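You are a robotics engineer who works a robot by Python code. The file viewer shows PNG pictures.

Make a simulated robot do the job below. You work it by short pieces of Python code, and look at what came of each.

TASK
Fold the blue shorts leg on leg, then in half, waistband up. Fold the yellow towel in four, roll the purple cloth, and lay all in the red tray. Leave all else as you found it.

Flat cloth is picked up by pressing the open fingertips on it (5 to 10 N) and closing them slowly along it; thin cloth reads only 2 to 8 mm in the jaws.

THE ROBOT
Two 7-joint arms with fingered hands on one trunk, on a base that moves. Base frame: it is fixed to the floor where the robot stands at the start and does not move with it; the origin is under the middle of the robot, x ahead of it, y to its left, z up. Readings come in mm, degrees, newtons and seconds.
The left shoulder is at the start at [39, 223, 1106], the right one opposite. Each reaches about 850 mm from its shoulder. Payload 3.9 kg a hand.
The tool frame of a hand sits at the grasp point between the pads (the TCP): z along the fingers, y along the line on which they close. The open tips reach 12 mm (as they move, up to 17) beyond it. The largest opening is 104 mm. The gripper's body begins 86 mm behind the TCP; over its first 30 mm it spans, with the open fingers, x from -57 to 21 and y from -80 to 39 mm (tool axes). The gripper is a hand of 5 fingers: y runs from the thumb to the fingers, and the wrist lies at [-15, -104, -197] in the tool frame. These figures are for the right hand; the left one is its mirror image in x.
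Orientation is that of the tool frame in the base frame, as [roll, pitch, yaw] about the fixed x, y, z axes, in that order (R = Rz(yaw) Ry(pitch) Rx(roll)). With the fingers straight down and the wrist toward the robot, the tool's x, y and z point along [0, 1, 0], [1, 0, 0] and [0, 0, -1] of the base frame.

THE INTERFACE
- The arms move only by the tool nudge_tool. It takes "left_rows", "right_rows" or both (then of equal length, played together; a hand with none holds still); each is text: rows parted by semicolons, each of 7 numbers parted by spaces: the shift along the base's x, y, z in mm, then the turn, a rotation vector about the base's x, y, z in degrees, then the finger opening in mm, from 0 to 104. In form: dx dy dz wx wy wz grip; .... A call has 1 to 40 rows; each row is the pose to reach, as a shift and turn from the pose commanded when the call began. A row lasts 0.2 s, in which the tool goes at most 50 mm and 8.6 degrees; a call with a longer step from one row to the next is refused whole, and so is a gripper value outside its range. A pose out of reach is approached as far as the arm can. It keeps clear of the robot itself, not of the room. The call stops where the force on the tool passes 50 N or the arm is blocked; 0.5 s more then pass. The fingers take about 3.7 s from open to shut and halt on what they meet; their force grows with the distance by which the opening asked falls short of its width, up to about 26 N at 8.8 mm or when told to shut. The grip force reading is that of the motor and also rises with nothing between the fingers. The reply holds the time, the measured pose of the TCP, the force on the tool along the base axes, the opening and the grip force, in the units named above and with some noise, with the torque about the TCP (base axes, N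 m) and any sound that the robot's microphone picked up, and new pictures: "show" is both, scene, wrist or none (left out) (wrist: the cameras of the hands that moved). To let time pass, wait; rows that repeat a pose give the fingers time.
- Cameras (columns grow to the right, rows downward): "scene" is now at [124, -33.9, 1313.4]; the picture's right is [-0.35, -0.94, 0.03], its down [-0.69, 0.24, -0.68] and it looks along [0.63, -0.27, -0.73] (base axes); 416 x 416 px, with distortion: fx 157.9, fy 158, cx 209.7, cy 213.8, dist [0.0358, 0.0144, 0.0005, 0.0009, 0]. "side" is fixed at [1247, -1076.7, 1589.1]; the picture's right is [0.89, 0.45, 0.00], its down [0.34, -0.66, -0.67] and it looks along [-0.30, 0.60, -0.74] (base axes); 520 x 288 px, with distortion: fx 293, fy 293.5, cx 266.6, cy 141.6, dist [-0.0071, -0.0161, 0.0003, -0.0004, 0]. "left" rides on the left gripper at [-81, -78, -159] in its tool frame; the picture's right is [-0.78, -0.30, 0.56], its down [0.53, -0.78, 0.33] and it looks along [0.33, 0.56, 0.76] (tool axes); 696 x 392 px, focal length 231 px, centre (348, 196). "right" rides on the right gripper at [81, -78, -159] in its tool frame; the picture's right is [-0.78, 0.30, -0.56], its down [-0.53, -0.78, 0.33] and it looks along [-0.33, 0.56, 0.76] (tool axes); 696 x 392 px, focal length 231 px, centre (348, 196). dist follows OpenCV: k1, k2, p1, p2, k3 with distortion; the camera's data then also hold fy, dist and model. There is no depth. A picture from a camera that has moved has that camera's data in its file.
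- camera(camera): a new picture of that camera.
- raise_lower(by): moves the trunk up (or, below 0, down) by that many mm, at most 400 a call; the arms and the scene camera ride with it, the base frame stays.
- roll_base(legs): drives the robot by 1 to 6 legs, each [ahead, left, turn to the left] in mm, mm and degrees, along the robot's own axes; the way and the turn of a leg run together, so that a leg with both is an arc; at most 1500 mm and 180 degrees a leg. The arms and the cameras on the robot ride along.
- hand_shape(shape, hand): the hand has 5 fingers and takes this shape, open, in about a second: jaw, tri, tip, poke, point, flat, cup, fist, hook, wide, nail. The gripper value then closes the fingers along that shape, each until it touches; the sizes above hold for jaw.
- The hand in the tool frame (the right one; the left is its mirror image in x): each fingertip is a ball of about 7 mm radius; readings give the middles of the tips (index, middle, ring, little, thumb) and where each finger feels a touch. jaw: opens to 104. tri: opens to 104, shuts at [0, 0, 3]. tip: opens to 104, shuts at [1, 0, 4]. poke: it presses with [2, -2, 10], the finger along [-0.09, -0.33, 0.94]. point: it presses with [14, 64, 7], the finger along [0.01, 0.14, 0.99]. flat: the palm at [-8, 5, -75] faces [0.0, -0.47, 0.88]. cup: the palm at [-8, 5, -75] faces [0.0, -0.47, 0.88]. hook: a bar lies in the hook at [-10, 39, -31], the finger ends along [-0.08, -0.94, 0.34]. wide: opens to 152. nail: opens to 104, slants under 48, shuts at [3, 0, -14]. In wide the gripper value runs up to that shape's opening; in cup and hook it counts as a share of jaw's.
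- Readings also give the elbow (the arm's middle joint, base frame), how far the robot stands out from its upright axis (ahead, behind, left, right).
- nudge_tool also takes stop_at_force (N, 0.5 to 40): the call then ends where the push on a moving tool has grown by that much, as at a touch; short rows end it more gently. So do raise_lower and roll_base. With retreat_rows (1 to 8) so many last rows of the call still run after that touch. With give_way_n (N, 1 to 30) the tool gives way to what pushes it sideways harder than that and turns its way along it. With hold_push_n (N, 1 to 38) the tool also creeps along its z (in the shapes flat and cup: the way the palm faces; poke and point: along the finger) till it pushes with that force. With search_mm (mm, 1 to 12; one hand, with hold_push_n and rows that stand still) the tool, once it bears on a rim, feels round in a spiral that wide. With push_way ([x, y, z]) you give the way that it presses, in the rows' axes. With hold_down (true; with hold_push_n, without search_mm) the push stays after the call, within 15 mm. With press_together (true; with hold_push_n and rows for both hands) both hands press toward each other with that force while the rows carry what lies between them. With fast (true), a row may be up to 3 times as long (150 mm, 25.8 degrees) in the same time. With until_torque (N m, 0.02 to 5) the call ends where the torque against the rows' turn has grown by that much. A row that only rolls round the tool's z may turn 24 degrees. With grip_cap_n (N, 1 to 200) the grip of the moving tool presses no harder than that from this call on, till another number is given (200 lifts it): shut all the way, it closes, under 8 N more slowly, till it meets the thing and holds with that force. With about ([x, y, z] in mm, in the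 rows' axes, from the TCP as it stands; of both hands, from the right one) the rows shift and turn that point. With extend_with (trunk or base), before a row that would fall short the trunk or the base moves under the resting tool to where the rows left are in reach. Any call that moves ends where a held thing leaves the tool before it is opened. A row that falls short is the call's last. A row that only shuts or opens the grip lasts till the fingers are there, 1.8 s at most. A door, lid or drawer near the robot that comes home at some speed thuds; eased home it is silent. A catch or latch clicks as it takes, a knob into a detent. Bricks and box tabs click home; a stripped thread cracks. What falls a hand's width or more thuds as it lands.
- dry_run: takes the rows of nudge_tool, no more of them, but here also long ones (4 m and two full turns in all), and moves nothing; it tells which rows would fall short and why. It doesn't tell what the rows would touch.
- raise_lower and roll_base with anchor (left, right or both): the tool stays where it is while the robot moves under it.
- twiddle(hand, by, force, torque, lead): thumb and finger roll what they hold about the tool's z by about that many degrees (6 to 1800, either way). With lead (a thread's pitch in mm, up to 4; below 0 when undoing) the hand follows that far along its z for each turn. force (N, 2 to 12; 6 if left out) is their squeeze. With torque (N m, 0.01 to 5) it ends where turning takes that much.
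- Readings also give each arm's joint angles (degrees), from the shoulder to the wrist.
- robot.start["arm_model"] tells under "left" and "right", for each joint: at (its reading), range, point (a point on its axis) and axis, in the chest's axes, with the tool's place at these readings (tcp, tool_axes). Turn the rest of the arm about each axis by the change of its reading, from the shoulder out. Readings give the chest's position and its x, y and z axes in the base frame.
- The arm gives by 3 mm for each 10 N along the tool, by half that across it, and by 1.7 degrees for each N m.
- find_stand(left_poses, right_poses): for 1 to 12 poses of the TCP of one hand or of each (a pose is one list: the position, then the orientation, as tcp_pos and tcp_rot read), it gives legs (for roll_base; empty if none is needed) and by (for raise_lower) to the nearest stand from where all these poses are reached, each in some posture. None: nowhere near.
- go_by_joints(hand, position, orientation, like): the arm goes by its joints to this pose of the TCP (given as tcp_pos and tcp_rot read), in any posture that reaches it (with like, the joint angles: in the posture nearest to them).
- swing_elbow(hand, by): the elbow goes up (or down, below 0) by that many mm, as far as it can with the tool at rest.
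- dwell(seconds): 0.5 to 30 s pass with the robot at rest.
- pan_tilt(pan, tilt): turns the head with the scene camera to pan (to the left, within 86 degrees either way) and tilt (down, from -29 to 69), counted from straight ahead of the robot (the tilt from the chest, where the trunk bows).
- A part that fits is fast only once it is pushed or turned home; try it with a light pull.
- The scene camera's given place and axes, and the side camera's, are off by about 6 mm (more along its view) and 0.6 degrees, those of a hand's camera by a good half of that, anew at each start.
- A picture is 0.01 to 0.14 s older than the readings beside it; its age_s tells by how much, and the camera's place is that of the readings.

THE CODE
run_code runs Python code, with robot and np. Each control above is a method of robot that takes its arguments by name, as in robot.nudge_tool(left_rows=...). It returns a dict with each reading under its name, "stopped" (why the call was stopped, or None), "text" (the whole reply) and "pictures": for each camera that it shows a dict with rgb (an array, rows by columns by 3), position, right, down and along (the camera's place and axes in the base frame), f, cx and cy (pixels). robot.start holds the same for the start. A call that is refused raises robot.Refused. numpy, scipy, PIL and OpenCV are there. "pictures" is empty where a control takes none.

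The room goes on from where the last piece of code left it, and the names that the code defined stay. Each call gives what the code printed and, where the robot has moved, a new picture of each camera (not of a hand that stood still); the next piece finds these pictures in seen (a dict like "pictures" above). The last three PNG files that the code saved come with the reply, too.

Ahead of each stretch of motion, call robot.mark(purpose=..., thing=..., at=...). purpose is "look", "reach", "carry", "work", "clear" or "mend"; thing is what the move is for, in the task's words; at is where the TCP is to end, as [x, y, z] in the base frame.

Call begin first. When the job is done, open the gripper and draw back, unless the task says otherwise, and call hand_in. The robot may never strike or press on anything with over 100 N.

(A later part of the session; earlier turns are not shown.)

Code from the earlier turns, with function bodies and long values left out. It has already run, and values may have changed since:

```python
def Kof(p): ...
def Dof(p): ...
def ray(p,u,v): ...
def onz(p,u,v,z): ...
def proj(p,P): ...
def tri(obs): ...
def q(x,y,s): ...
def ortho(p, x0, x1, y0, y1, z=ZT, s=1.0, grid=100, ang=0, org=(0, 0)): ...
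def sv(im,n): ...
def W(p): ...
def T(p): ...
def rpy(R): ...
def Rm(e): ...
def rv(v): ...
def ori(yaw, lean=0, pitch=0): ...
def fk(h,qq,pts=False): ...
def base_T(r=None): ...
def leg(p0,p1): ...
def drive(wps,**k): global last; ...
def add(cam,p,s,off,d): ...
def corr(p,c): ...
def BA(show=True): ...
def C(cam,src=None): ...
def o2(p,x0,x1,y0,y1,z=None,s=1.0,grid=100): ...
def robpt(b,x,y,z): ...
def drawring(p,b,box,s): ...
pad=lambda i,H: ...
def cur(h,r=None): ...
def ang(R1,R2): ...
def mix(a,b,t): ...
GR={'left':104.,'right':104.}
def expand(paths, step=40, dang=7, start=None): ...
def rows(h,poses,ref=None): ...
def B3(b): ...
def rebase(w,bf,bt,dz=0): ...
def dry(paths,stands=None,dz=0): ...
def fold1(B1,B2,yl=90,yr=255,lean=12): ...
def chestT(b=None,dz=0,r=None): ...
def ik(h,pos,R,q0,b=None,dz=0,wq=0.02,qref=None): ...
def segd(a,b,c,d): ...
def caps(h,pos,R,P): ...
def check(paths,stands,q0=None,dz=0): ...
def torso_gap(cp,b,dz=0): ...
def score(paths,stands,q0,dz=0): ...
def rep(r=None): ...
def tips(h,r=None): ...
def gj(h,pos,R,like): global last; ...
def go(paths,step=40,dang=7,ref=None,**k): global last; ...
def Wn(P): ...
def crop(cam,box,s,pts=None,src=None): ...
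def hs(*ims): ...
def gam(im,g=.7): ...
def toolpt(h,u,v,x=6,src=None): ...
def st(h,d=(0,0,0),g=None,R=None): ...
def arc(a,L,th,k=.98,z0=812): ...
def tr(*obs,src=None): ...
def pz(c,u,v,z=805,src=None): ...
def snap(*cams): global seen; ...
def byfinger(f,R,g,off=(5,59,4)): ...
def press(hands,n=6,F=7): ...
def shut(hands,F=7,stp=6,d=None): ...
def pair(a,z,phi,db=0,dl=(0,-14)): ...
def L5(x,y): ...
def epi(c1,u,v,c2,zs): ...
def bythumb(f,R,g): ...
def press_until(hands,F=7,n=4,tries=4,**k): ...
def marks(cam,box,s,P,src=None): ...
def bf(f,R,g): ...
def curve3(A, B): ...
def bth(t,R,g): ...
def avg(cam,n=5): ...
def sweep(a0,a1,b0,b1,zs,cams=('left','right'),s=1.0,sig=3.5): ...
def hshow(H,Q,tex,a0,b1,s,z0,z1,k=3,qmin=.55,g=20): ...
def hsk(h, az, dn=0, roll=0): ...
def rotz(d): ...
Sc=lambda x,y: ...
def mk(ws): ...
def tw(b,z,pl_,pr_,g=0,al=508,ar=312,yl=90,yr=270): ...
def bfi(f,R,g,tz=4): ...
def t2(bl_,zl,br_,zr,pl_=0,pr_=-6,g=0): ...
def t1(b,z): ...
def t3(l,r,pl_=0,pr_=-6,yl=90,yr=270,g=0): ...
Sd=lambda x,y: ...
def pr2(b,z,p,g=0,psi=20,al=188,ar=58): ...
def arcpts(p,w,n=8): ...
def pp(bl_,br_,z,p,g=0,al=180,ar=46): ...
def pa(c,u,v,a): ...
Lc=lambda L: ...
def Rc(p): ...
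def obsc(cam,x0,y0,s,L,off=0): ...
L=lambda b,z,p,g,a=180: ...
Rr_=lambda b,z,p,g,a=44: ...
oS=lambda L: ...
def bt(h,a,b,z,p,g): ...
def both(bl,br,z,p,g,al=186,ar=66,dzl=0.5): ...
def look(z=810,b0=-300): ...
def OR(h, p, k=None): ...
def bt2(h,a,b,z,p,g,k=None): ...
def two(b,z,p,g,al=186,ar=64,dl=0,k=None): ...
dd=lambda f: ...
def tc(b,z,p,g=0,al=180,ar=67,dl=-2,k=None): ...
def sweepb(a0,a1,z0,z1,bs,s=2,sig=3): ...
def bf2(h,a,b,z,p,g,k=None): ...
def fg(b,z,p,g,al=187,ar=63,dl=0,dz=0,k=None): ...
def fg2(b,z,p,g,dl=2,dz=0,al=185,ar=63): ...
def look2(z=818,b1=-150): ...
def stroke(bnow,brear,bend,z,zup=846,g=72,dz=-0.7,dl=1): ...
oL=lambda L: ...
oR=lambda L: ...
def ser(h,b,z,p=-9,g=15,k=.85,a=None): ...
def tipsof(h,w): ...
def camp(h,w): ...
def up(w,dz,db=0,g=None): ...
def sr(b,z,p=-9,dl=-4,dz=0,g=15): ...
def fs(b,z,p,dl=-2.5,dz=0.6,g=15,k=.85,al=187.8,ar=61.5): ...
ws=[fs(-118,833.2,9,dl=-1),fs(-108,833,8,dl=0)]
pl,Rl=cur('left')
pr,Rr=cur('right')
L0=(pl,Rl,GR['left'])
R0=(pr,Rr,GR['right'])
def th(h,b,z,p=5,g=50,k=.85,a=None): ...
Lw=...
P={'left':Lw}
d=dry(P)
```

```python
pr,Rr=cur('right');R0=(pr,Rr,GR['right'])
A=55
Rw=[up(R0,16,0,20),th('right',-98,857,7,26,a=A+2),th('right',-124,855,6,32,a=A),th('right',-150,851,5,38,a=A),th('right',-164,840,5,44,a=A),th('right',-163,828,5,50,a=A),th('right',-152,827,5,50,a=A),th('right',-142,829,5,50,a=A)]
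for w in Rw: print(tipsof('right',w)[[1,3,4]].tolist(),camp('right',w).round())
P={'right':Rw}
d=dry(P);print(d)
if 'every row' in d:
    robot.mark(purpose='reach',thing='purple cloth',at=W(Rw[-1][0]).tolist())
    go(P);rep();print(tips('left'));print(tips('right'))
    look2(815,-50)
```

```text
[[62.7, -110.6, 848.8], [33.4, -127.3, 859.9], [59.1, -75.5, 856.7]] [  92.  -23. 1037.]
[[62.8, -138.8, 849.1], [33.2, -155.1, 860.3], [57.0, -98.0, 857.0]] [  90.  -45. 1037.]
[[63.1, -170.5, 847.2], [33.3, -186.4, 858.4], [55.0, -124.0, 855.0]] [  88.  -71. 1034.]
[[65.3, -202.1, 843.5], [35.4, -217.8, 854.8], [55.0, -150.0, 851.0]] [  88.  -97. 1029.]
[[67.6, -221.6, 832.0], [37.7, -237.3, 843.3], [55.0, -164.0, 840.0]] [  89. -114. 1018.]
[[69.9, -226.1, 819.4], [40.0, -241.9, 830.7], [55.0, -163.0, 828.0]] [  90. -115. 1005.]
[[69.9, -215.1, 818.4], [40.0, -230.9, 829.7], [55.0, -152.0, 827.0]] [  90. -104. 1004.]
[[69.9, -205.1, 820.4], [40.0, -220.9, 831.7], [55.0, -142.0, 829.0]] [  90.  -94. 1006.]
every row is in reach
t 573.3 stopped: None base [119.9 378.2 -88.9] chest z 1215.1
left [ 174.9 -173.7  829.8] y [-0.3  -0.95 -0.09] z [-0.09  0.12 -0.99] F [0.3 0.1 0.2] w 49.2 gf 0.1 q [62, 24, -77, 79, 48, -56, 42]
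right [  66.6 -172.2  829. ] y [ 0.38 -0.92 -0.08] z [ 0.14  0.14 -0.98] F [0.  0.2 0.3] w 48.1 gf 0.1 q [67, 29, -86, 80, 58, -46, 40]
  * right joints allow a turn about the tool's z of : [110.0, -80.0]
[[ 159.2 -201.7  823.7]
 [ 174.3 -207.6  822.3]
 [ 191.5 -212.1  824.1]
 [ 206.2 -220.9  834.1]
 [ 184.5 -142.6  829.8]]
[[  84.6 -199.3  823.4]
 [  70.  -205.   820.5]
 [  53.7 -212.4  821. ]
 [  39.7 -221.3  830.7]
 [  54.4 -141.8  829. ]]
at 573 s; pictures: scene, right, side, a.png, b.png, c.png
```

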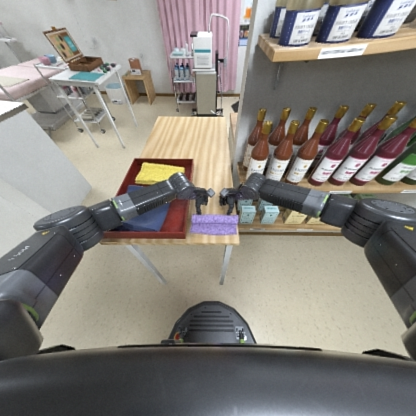

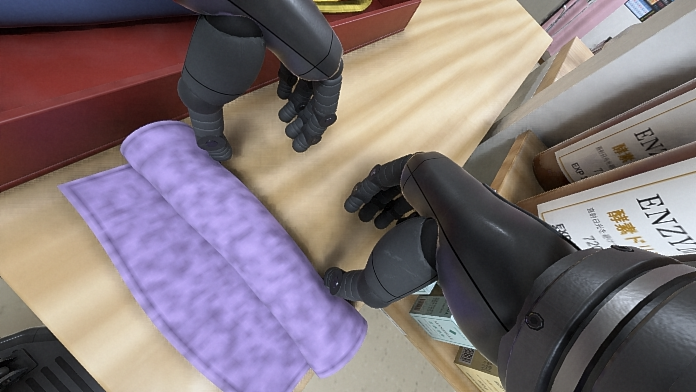

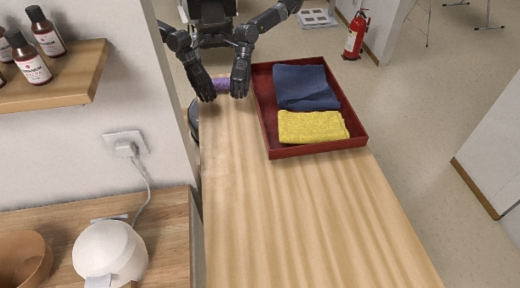

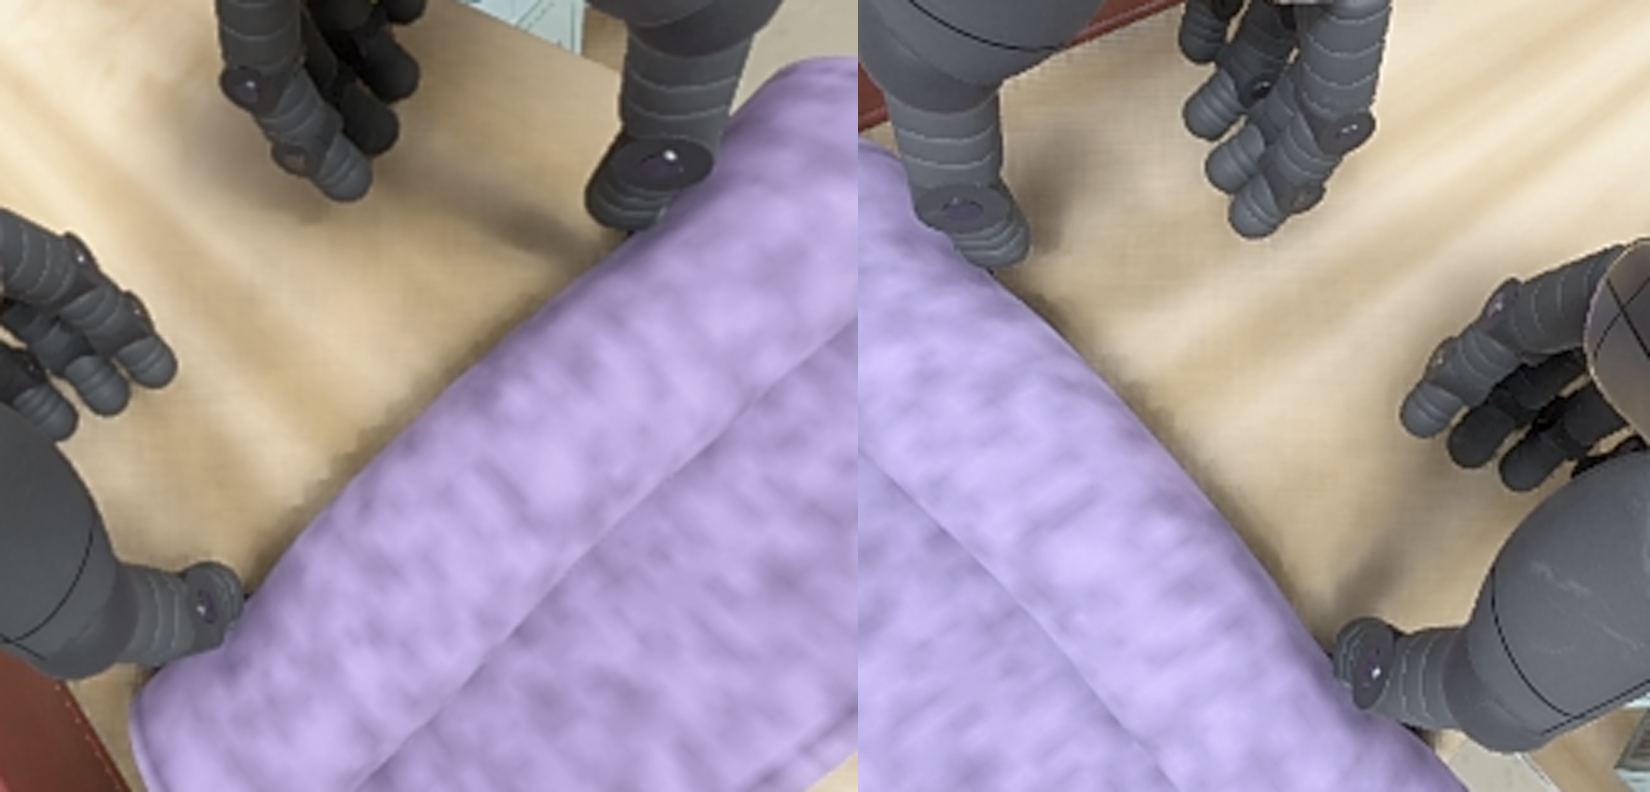

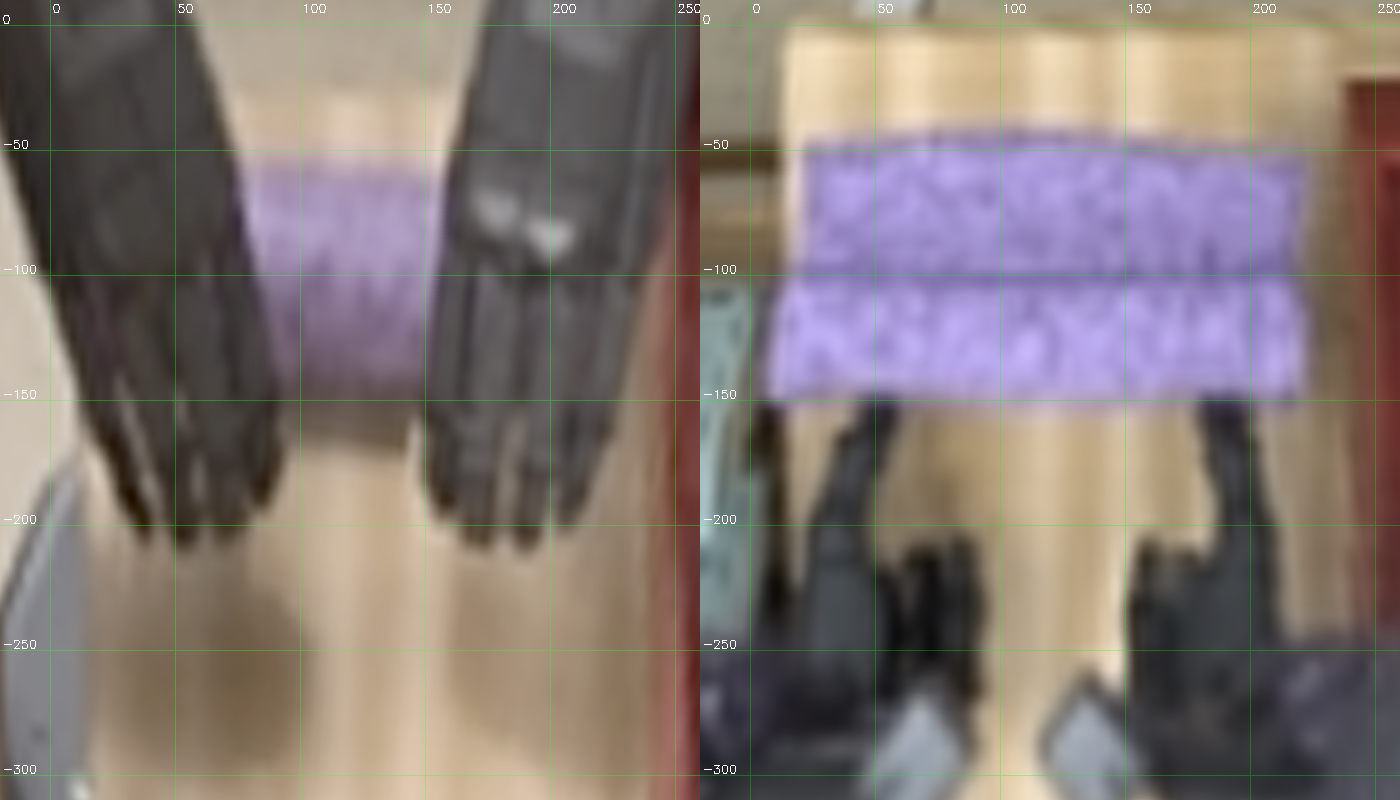

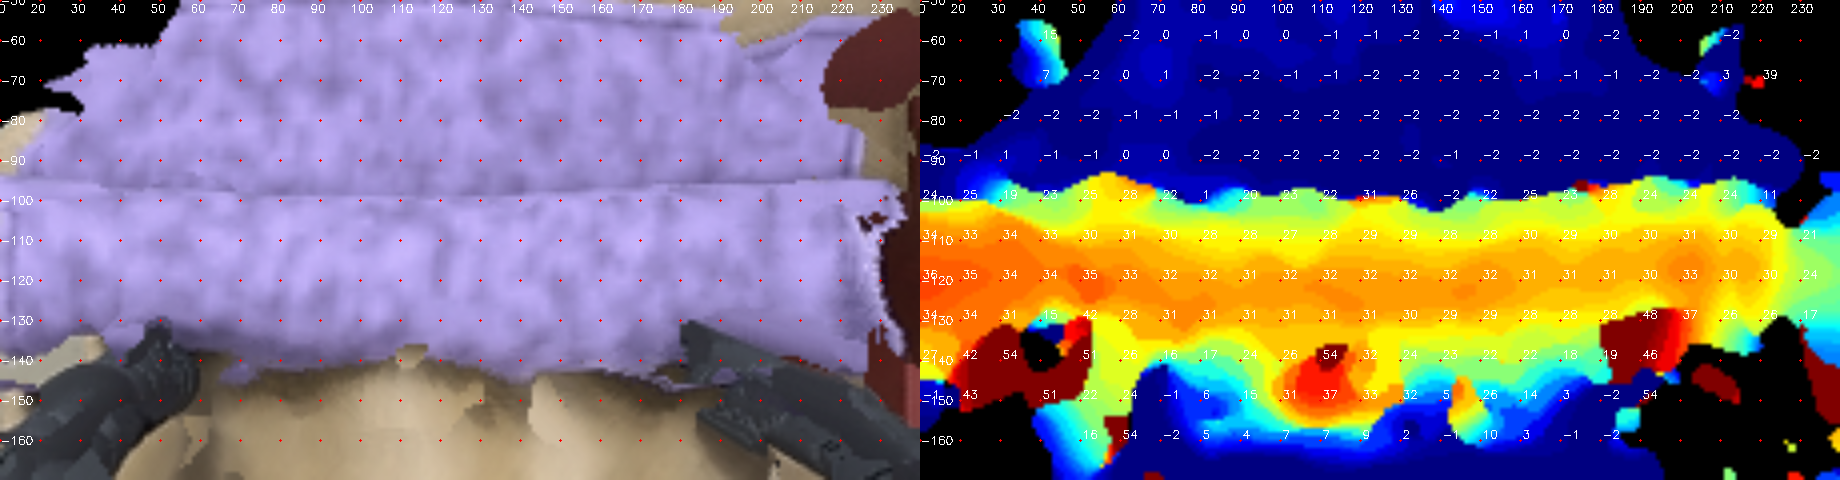

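```python
def tw(b,z,p=5,g=50,dl=0,dz=0): return (th('left',b+dl,z+dz,p,g),th('right',b,z,p,g,a=55))
ws=[tw(-134,832.5),tw(-125,835),tw(-115,836),tw(-105,836),tw(-95,836)]
P=mk(ws);d=dry(P);print(d)
if 'every row' in d:
    robot.mark(purpose='work',thing='purple cloth',at=W(ws[-1][0][0]).tolist())
    go(P);rep();print(tips('left'));print(tips('right'))
    look2(815,-30)
```

```text
every row is in reach
t 574.9 stopped: None base [119.9 378.2 -88.9] chest z 1215.2
left [ 174.5 -126.5  836.2] y [-0.29 -0.95 -0.09] z [-0.09  0.12 -0.99] F [ 0.2 -0.   0.2] w 49.2 gf 0.0 q [60, 29, -79, 92, 44, -60, 51]
right [  67.3 -125.3  836.3] y [ 0.39 -0.92 -0.09] z [ 0.13  0.15 -0.98] F [-0.1  0.3  0.4] w 48.1 gf 0.0 q [66, 34, -88, 92, 53, -50, 49]
  * left joints allow a turn about the tool's z of : [110.0, -130.0]
  * right joints allow a turn about the tool's z of : [140.0, -100.0]
[[ 159.1 -154.7  830. ]
 [ 174.2 -160.4  828.6]
 [ 191.4 -164.7  830.5]
 [ 206.3 -173.4  840.5]
 [ 183.8  -95.3  836.3]]
[[  85.5 -152.1  830.4]
 [  70.9 -157.9  827.4]
 [  54.7 -165.5  827.9]
 [  40.8 -174.7  837.5]
 [  54.8  -95.   836.6]]
at 575 s; pictures: scene, right, left, side, a.png, b.png, c.png
```

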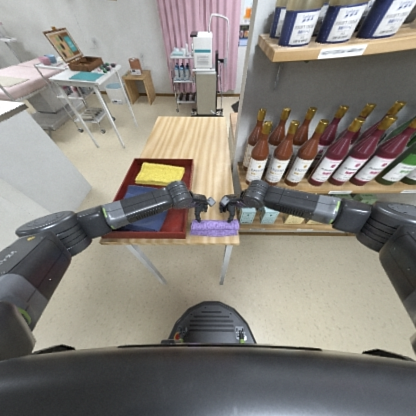

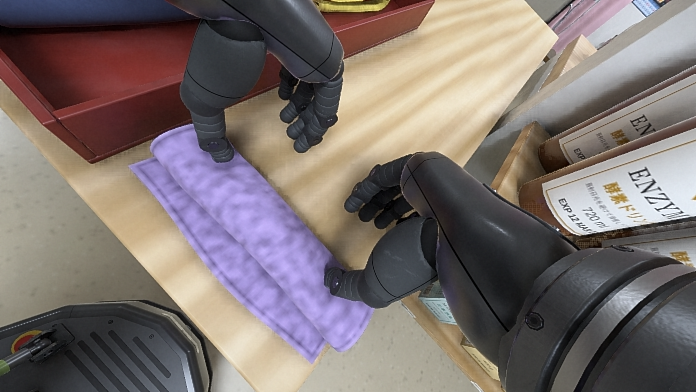

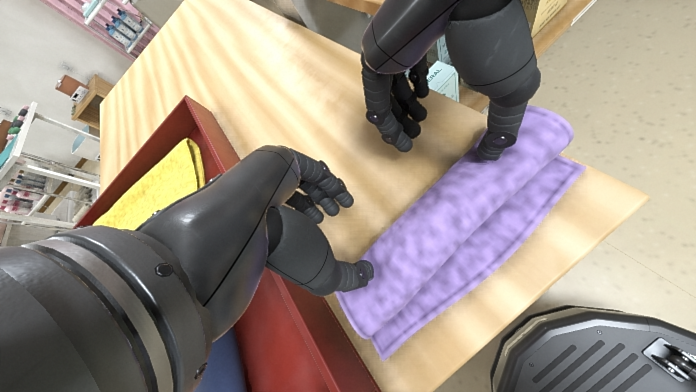

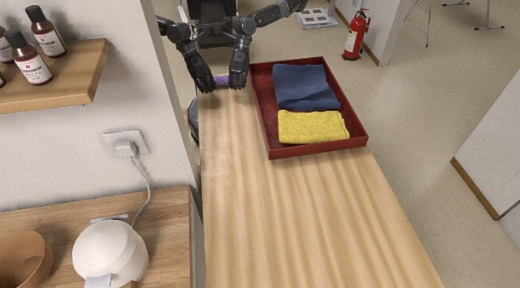

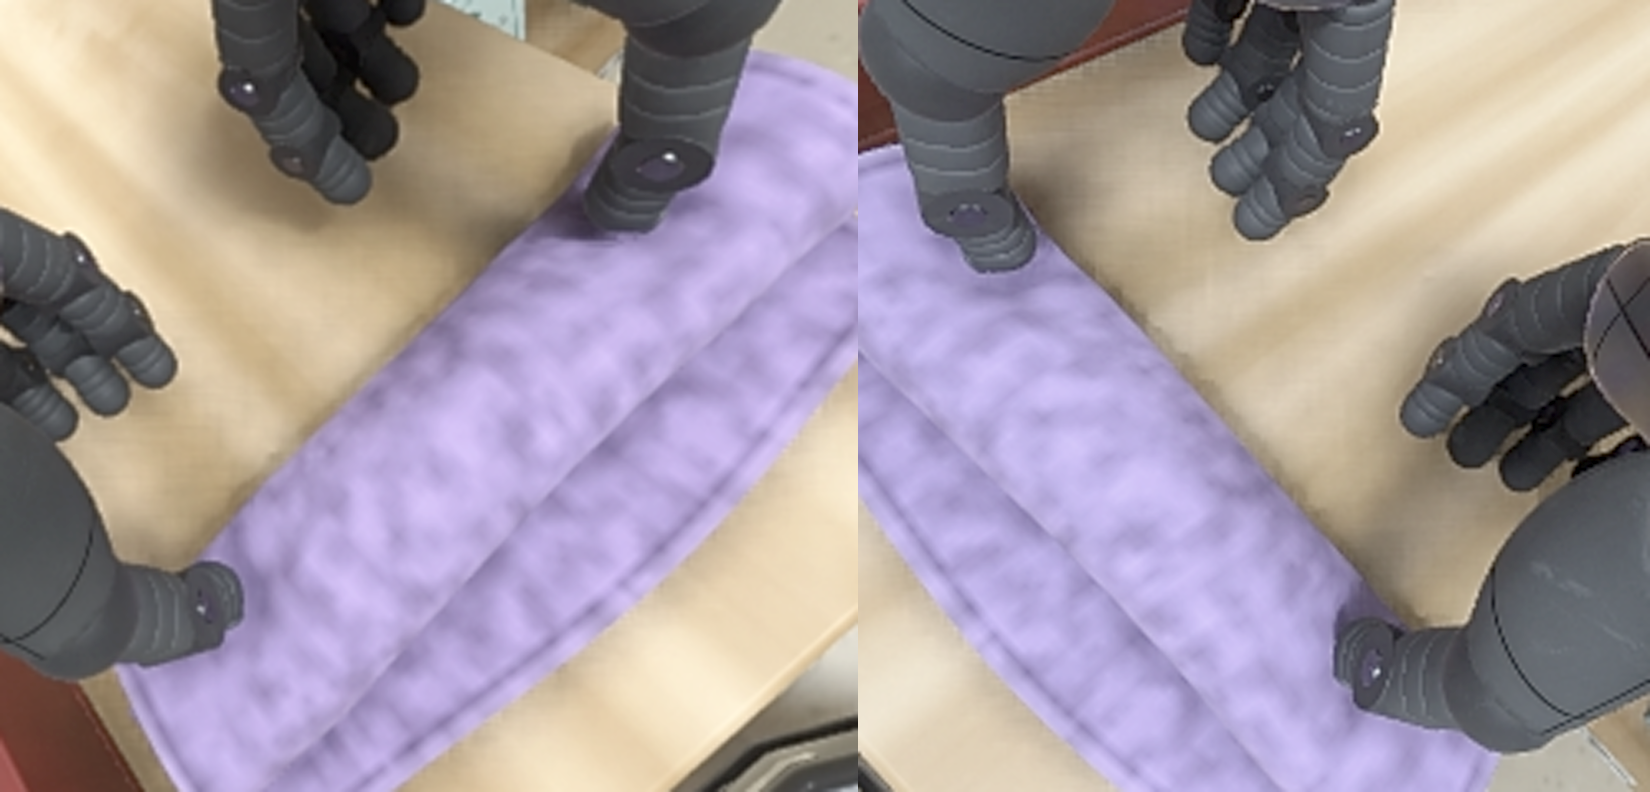

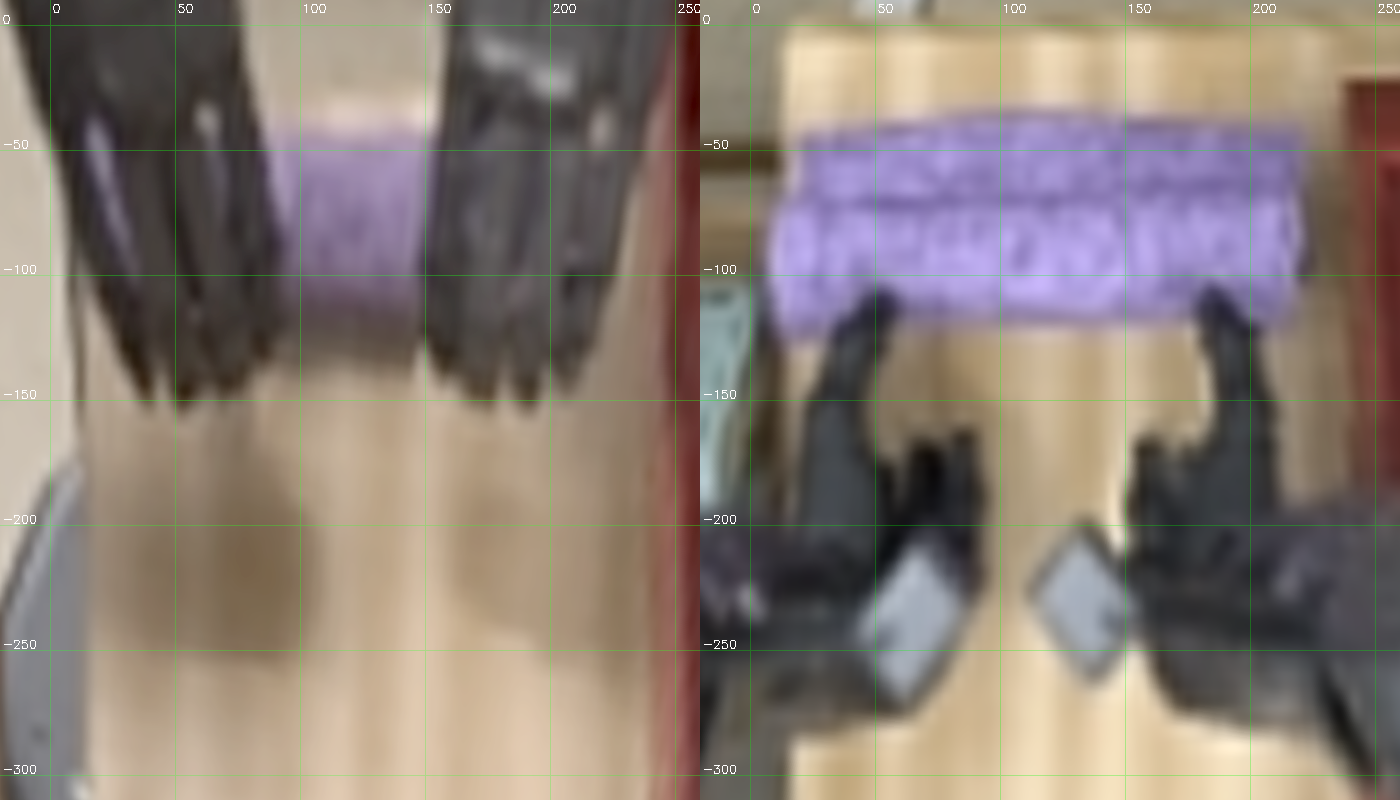

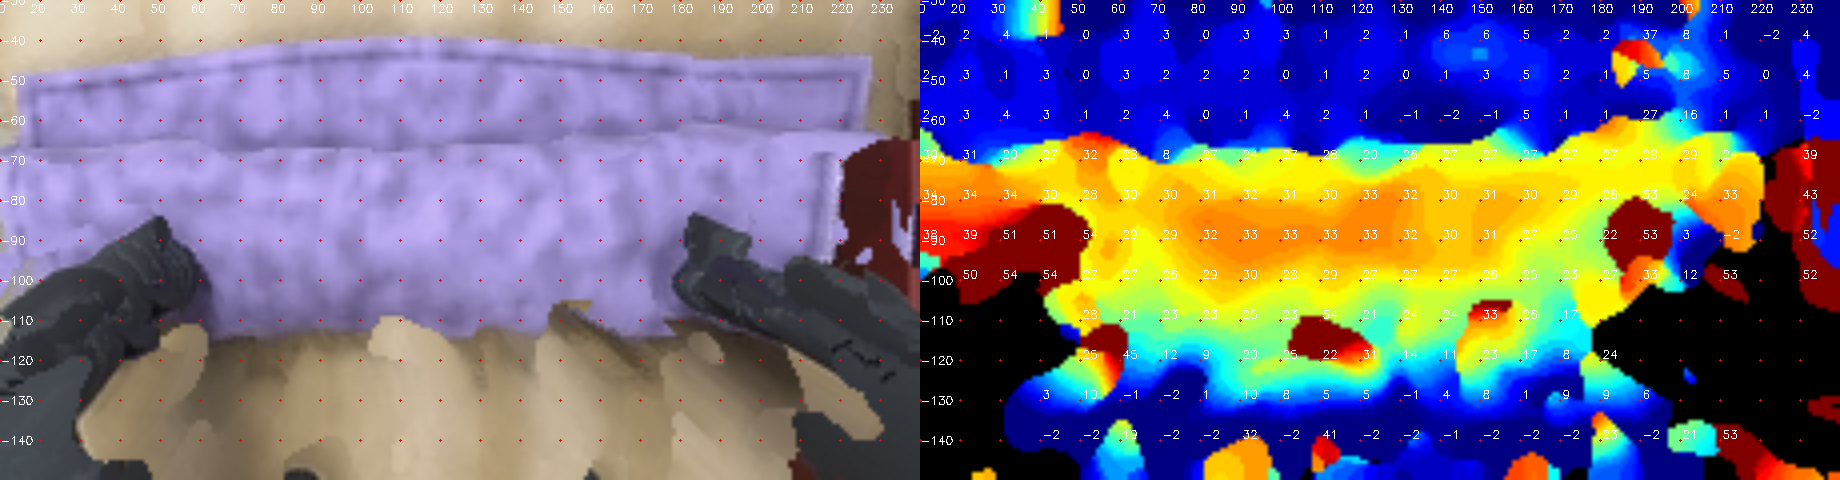

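```python
ws=[tw(-85,836.3,dl=-1,dz=.5),tw(-75,836.3,dl=-2,dz=.5),tw(-66,835.8,dl=-2,dz=.3),tw(-58,834.8,dl=-2)]
P=mk(ws);d=dry(P);print(d)
if 'every row' in d:
    robot.mark(purpose='work',thing='purple cloth',at=W(ws[-1][0][0]).tolist())
    go(P);rep();print(tips('left'));print(tips('right'))
    look2(815,-10)
```

```text
every row is in reach
t 576.1 stopped: None base [119.9 378.2 -88.9] chest z 1215.2
left [174.1 -90.9 835.5] y [-0.3  -0.95 -0.09] z [-0.09  0.12 -0.99] F [0.3 0.  0.2] w 49.2 gf 0.1 q [58, 32, -79, 100, 40, -63, 55]
right [ 67.1 -88.7 835.4] y [ 0.38 -0.92 -0.08] z [ 0.13  0.14 -0.98] F [-0.1  0.3  0.5] w 48.1 gf 0.1 q [64, 36, -87, 101, 46, -53, 56]
  * left joints allow a turn about the tool's z of : [140.0, -160.0]
  * right joints allow a turn about the tool's z of : [150.0, -150.0]
[[ 158.4 -118.9  829.3]
 [ 173.5 -124.8  827.9]
 [ 190.7 -129.2  829.8]
 [ 205.5 -138.1  839.8]
 [ 183.7  -59.8  835.6]]
[[  85.  -115.7  829.6]
 [  70.3 -121.4  826.8]
 [  54.  -128.9  827.5]
 [  40.1 -137.8  837.2]
 [  54.9  -58.3  835.6]]
at 576 s; pictures: scene, right, left, side, a.png, b.png, c.png
```

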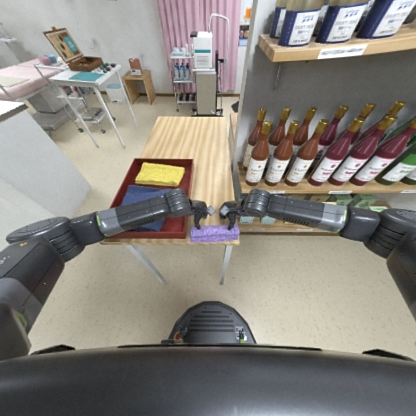

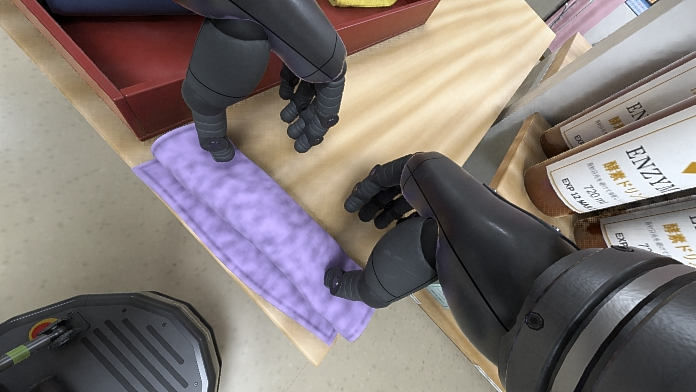

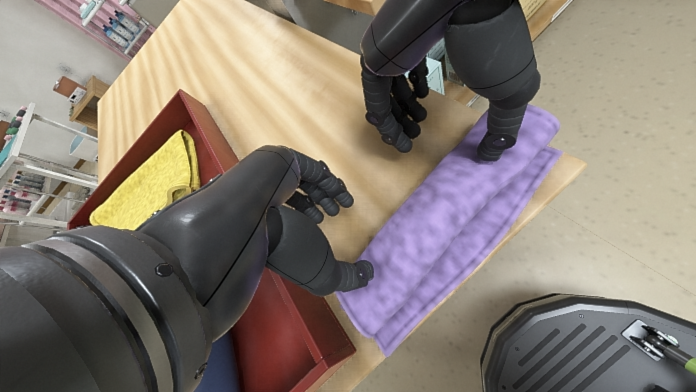

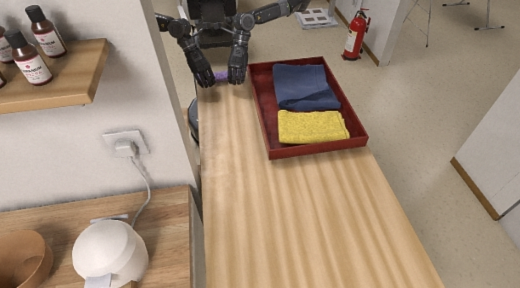

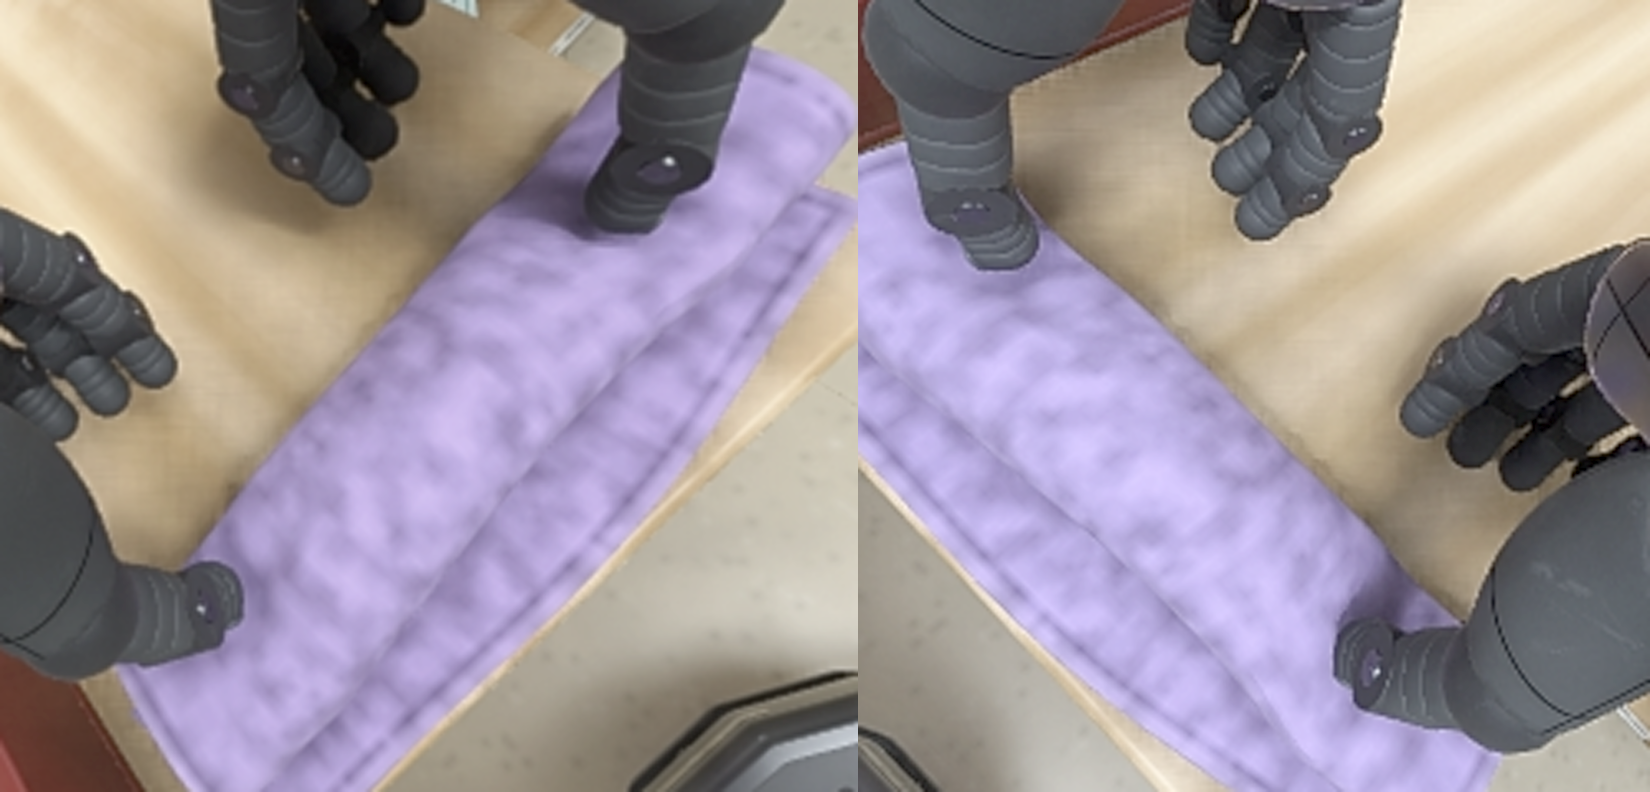

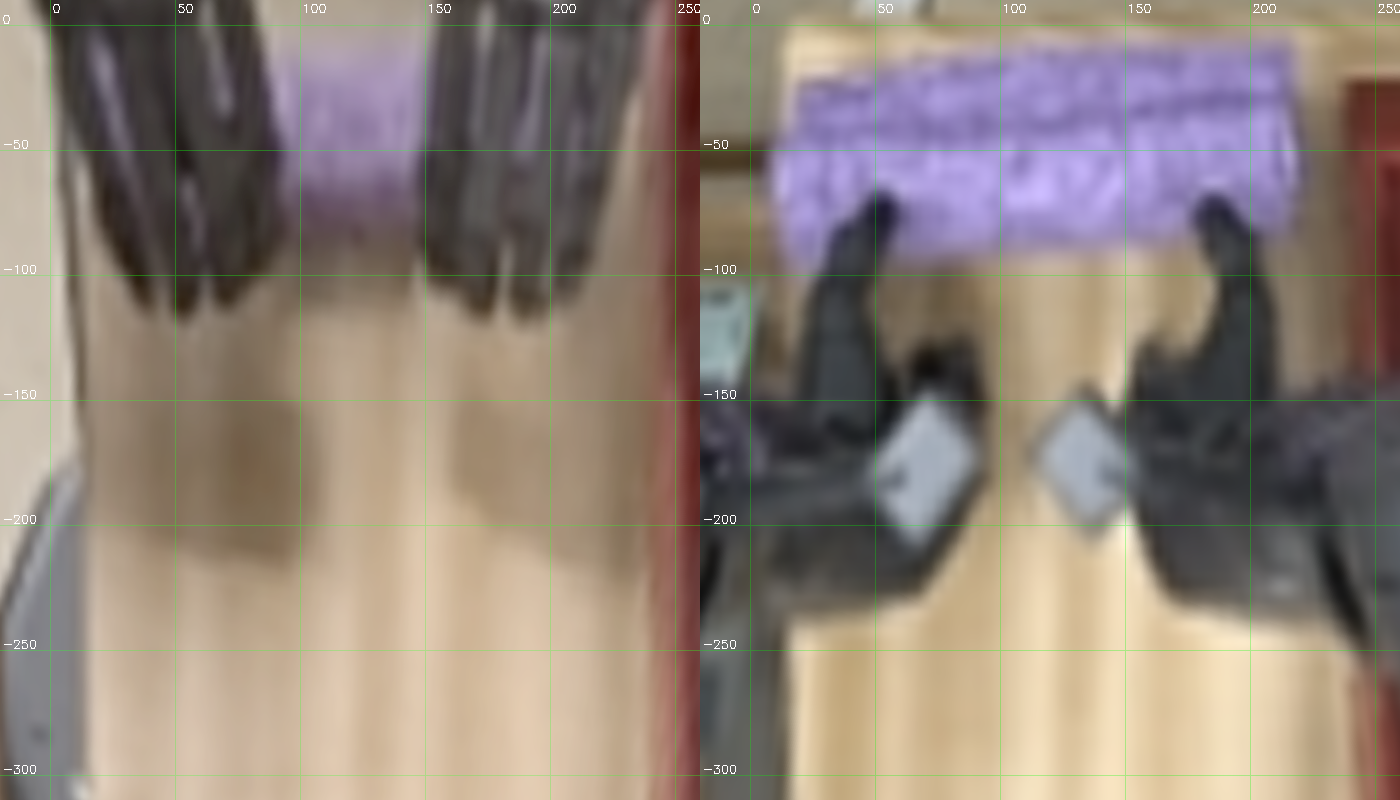

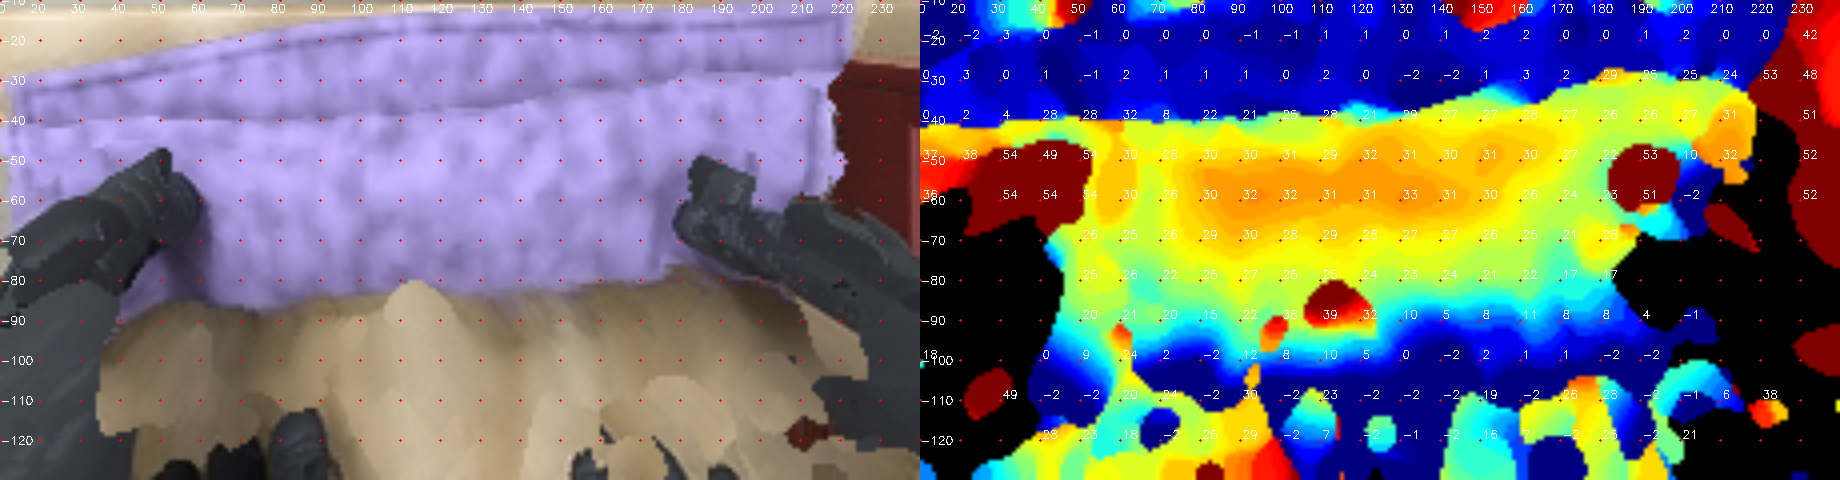

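```python
ws=[tw(-56,839,p=6,dl=-1,dz=.7,g=53),tw(-48,840,p=7,dl=1,dz=.7,g=56),tw(-41,840,p=8,dl=2,dz=.7,g=56)]
for h,w in zip(('left','right'),ws[-1]): print(tipsof(h,w),camp(h,w).round())
P=mk(ws);d=dry(P);print(d)
if 'every row' in d:
    robot.mark(purpose='work',thing='purple cloth',at=W(ws[-1][0][0]).tolist())
    go(P);rep();print(tips('left'));print(tips('right'))
    look2(815,10)
```

```text
[[ 156.7 -103.6  831.1]
 [ 172.8 -108.4  828.6]
 [ 188.3 -114.8  830.7]
 [ 202.9 -122.2  841.6]
 [ 184.   -39.   840.7]] [ 132.   -3. 1016.]
[[  88.1 -102.9  830.8]
 [  72.6 -109.   827.3]
 [  57.6 -116.7  828.5]
 [  43.1 -125.5  838.4]
 [  55.   -41.   840. ]] [  94.   -4. 1018.]
every row is in reach
t 577.3 stopped: None base [119.9 378.2 -88.9] chest z 1215.1
left [173.4 -73.2 839.2] y [-0.31 -0.94 -0.14] z [-0.08  0.17 -0.98] F [ 0.2 -0.   0.2] w 54.8 gf 0.0 q [58, 32, -79, 102, 43, -65, 55]
right [ 68.9 -73.7 838.7] y [ 0.39 -0.91 -0.13] z [ 0.12  0.19 -0.97] F [0.1 0.1 0.2] w 54.8 gf 0.1 q [66, 37, -89, 102, 49, -55, 56]
  * left joints allow a turn about the tool's z of : [160.0, -150.0]
  * right joints allow a turn about the tool's z of : [150.0, -180.0]
[[ 157.3 -102.5  830.7]
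 [ 171.9 -109.4  828.4]
 [ 188.6 -114.   830.7]
 [ 203.4 -121.8  840.5]
 [ 184.6  -38.4  841.5]]
[[  88.8 -102.   831.8]
 [  72.7 -109.1  828.4]
 [  57.8 -115.5  828.9]
 [  43.8 -124.4  838.5]
 [  55.   -40.3  840.4]]
at 577 s; pictures: scene, right, left, side, a.png, b.png, c.png
```

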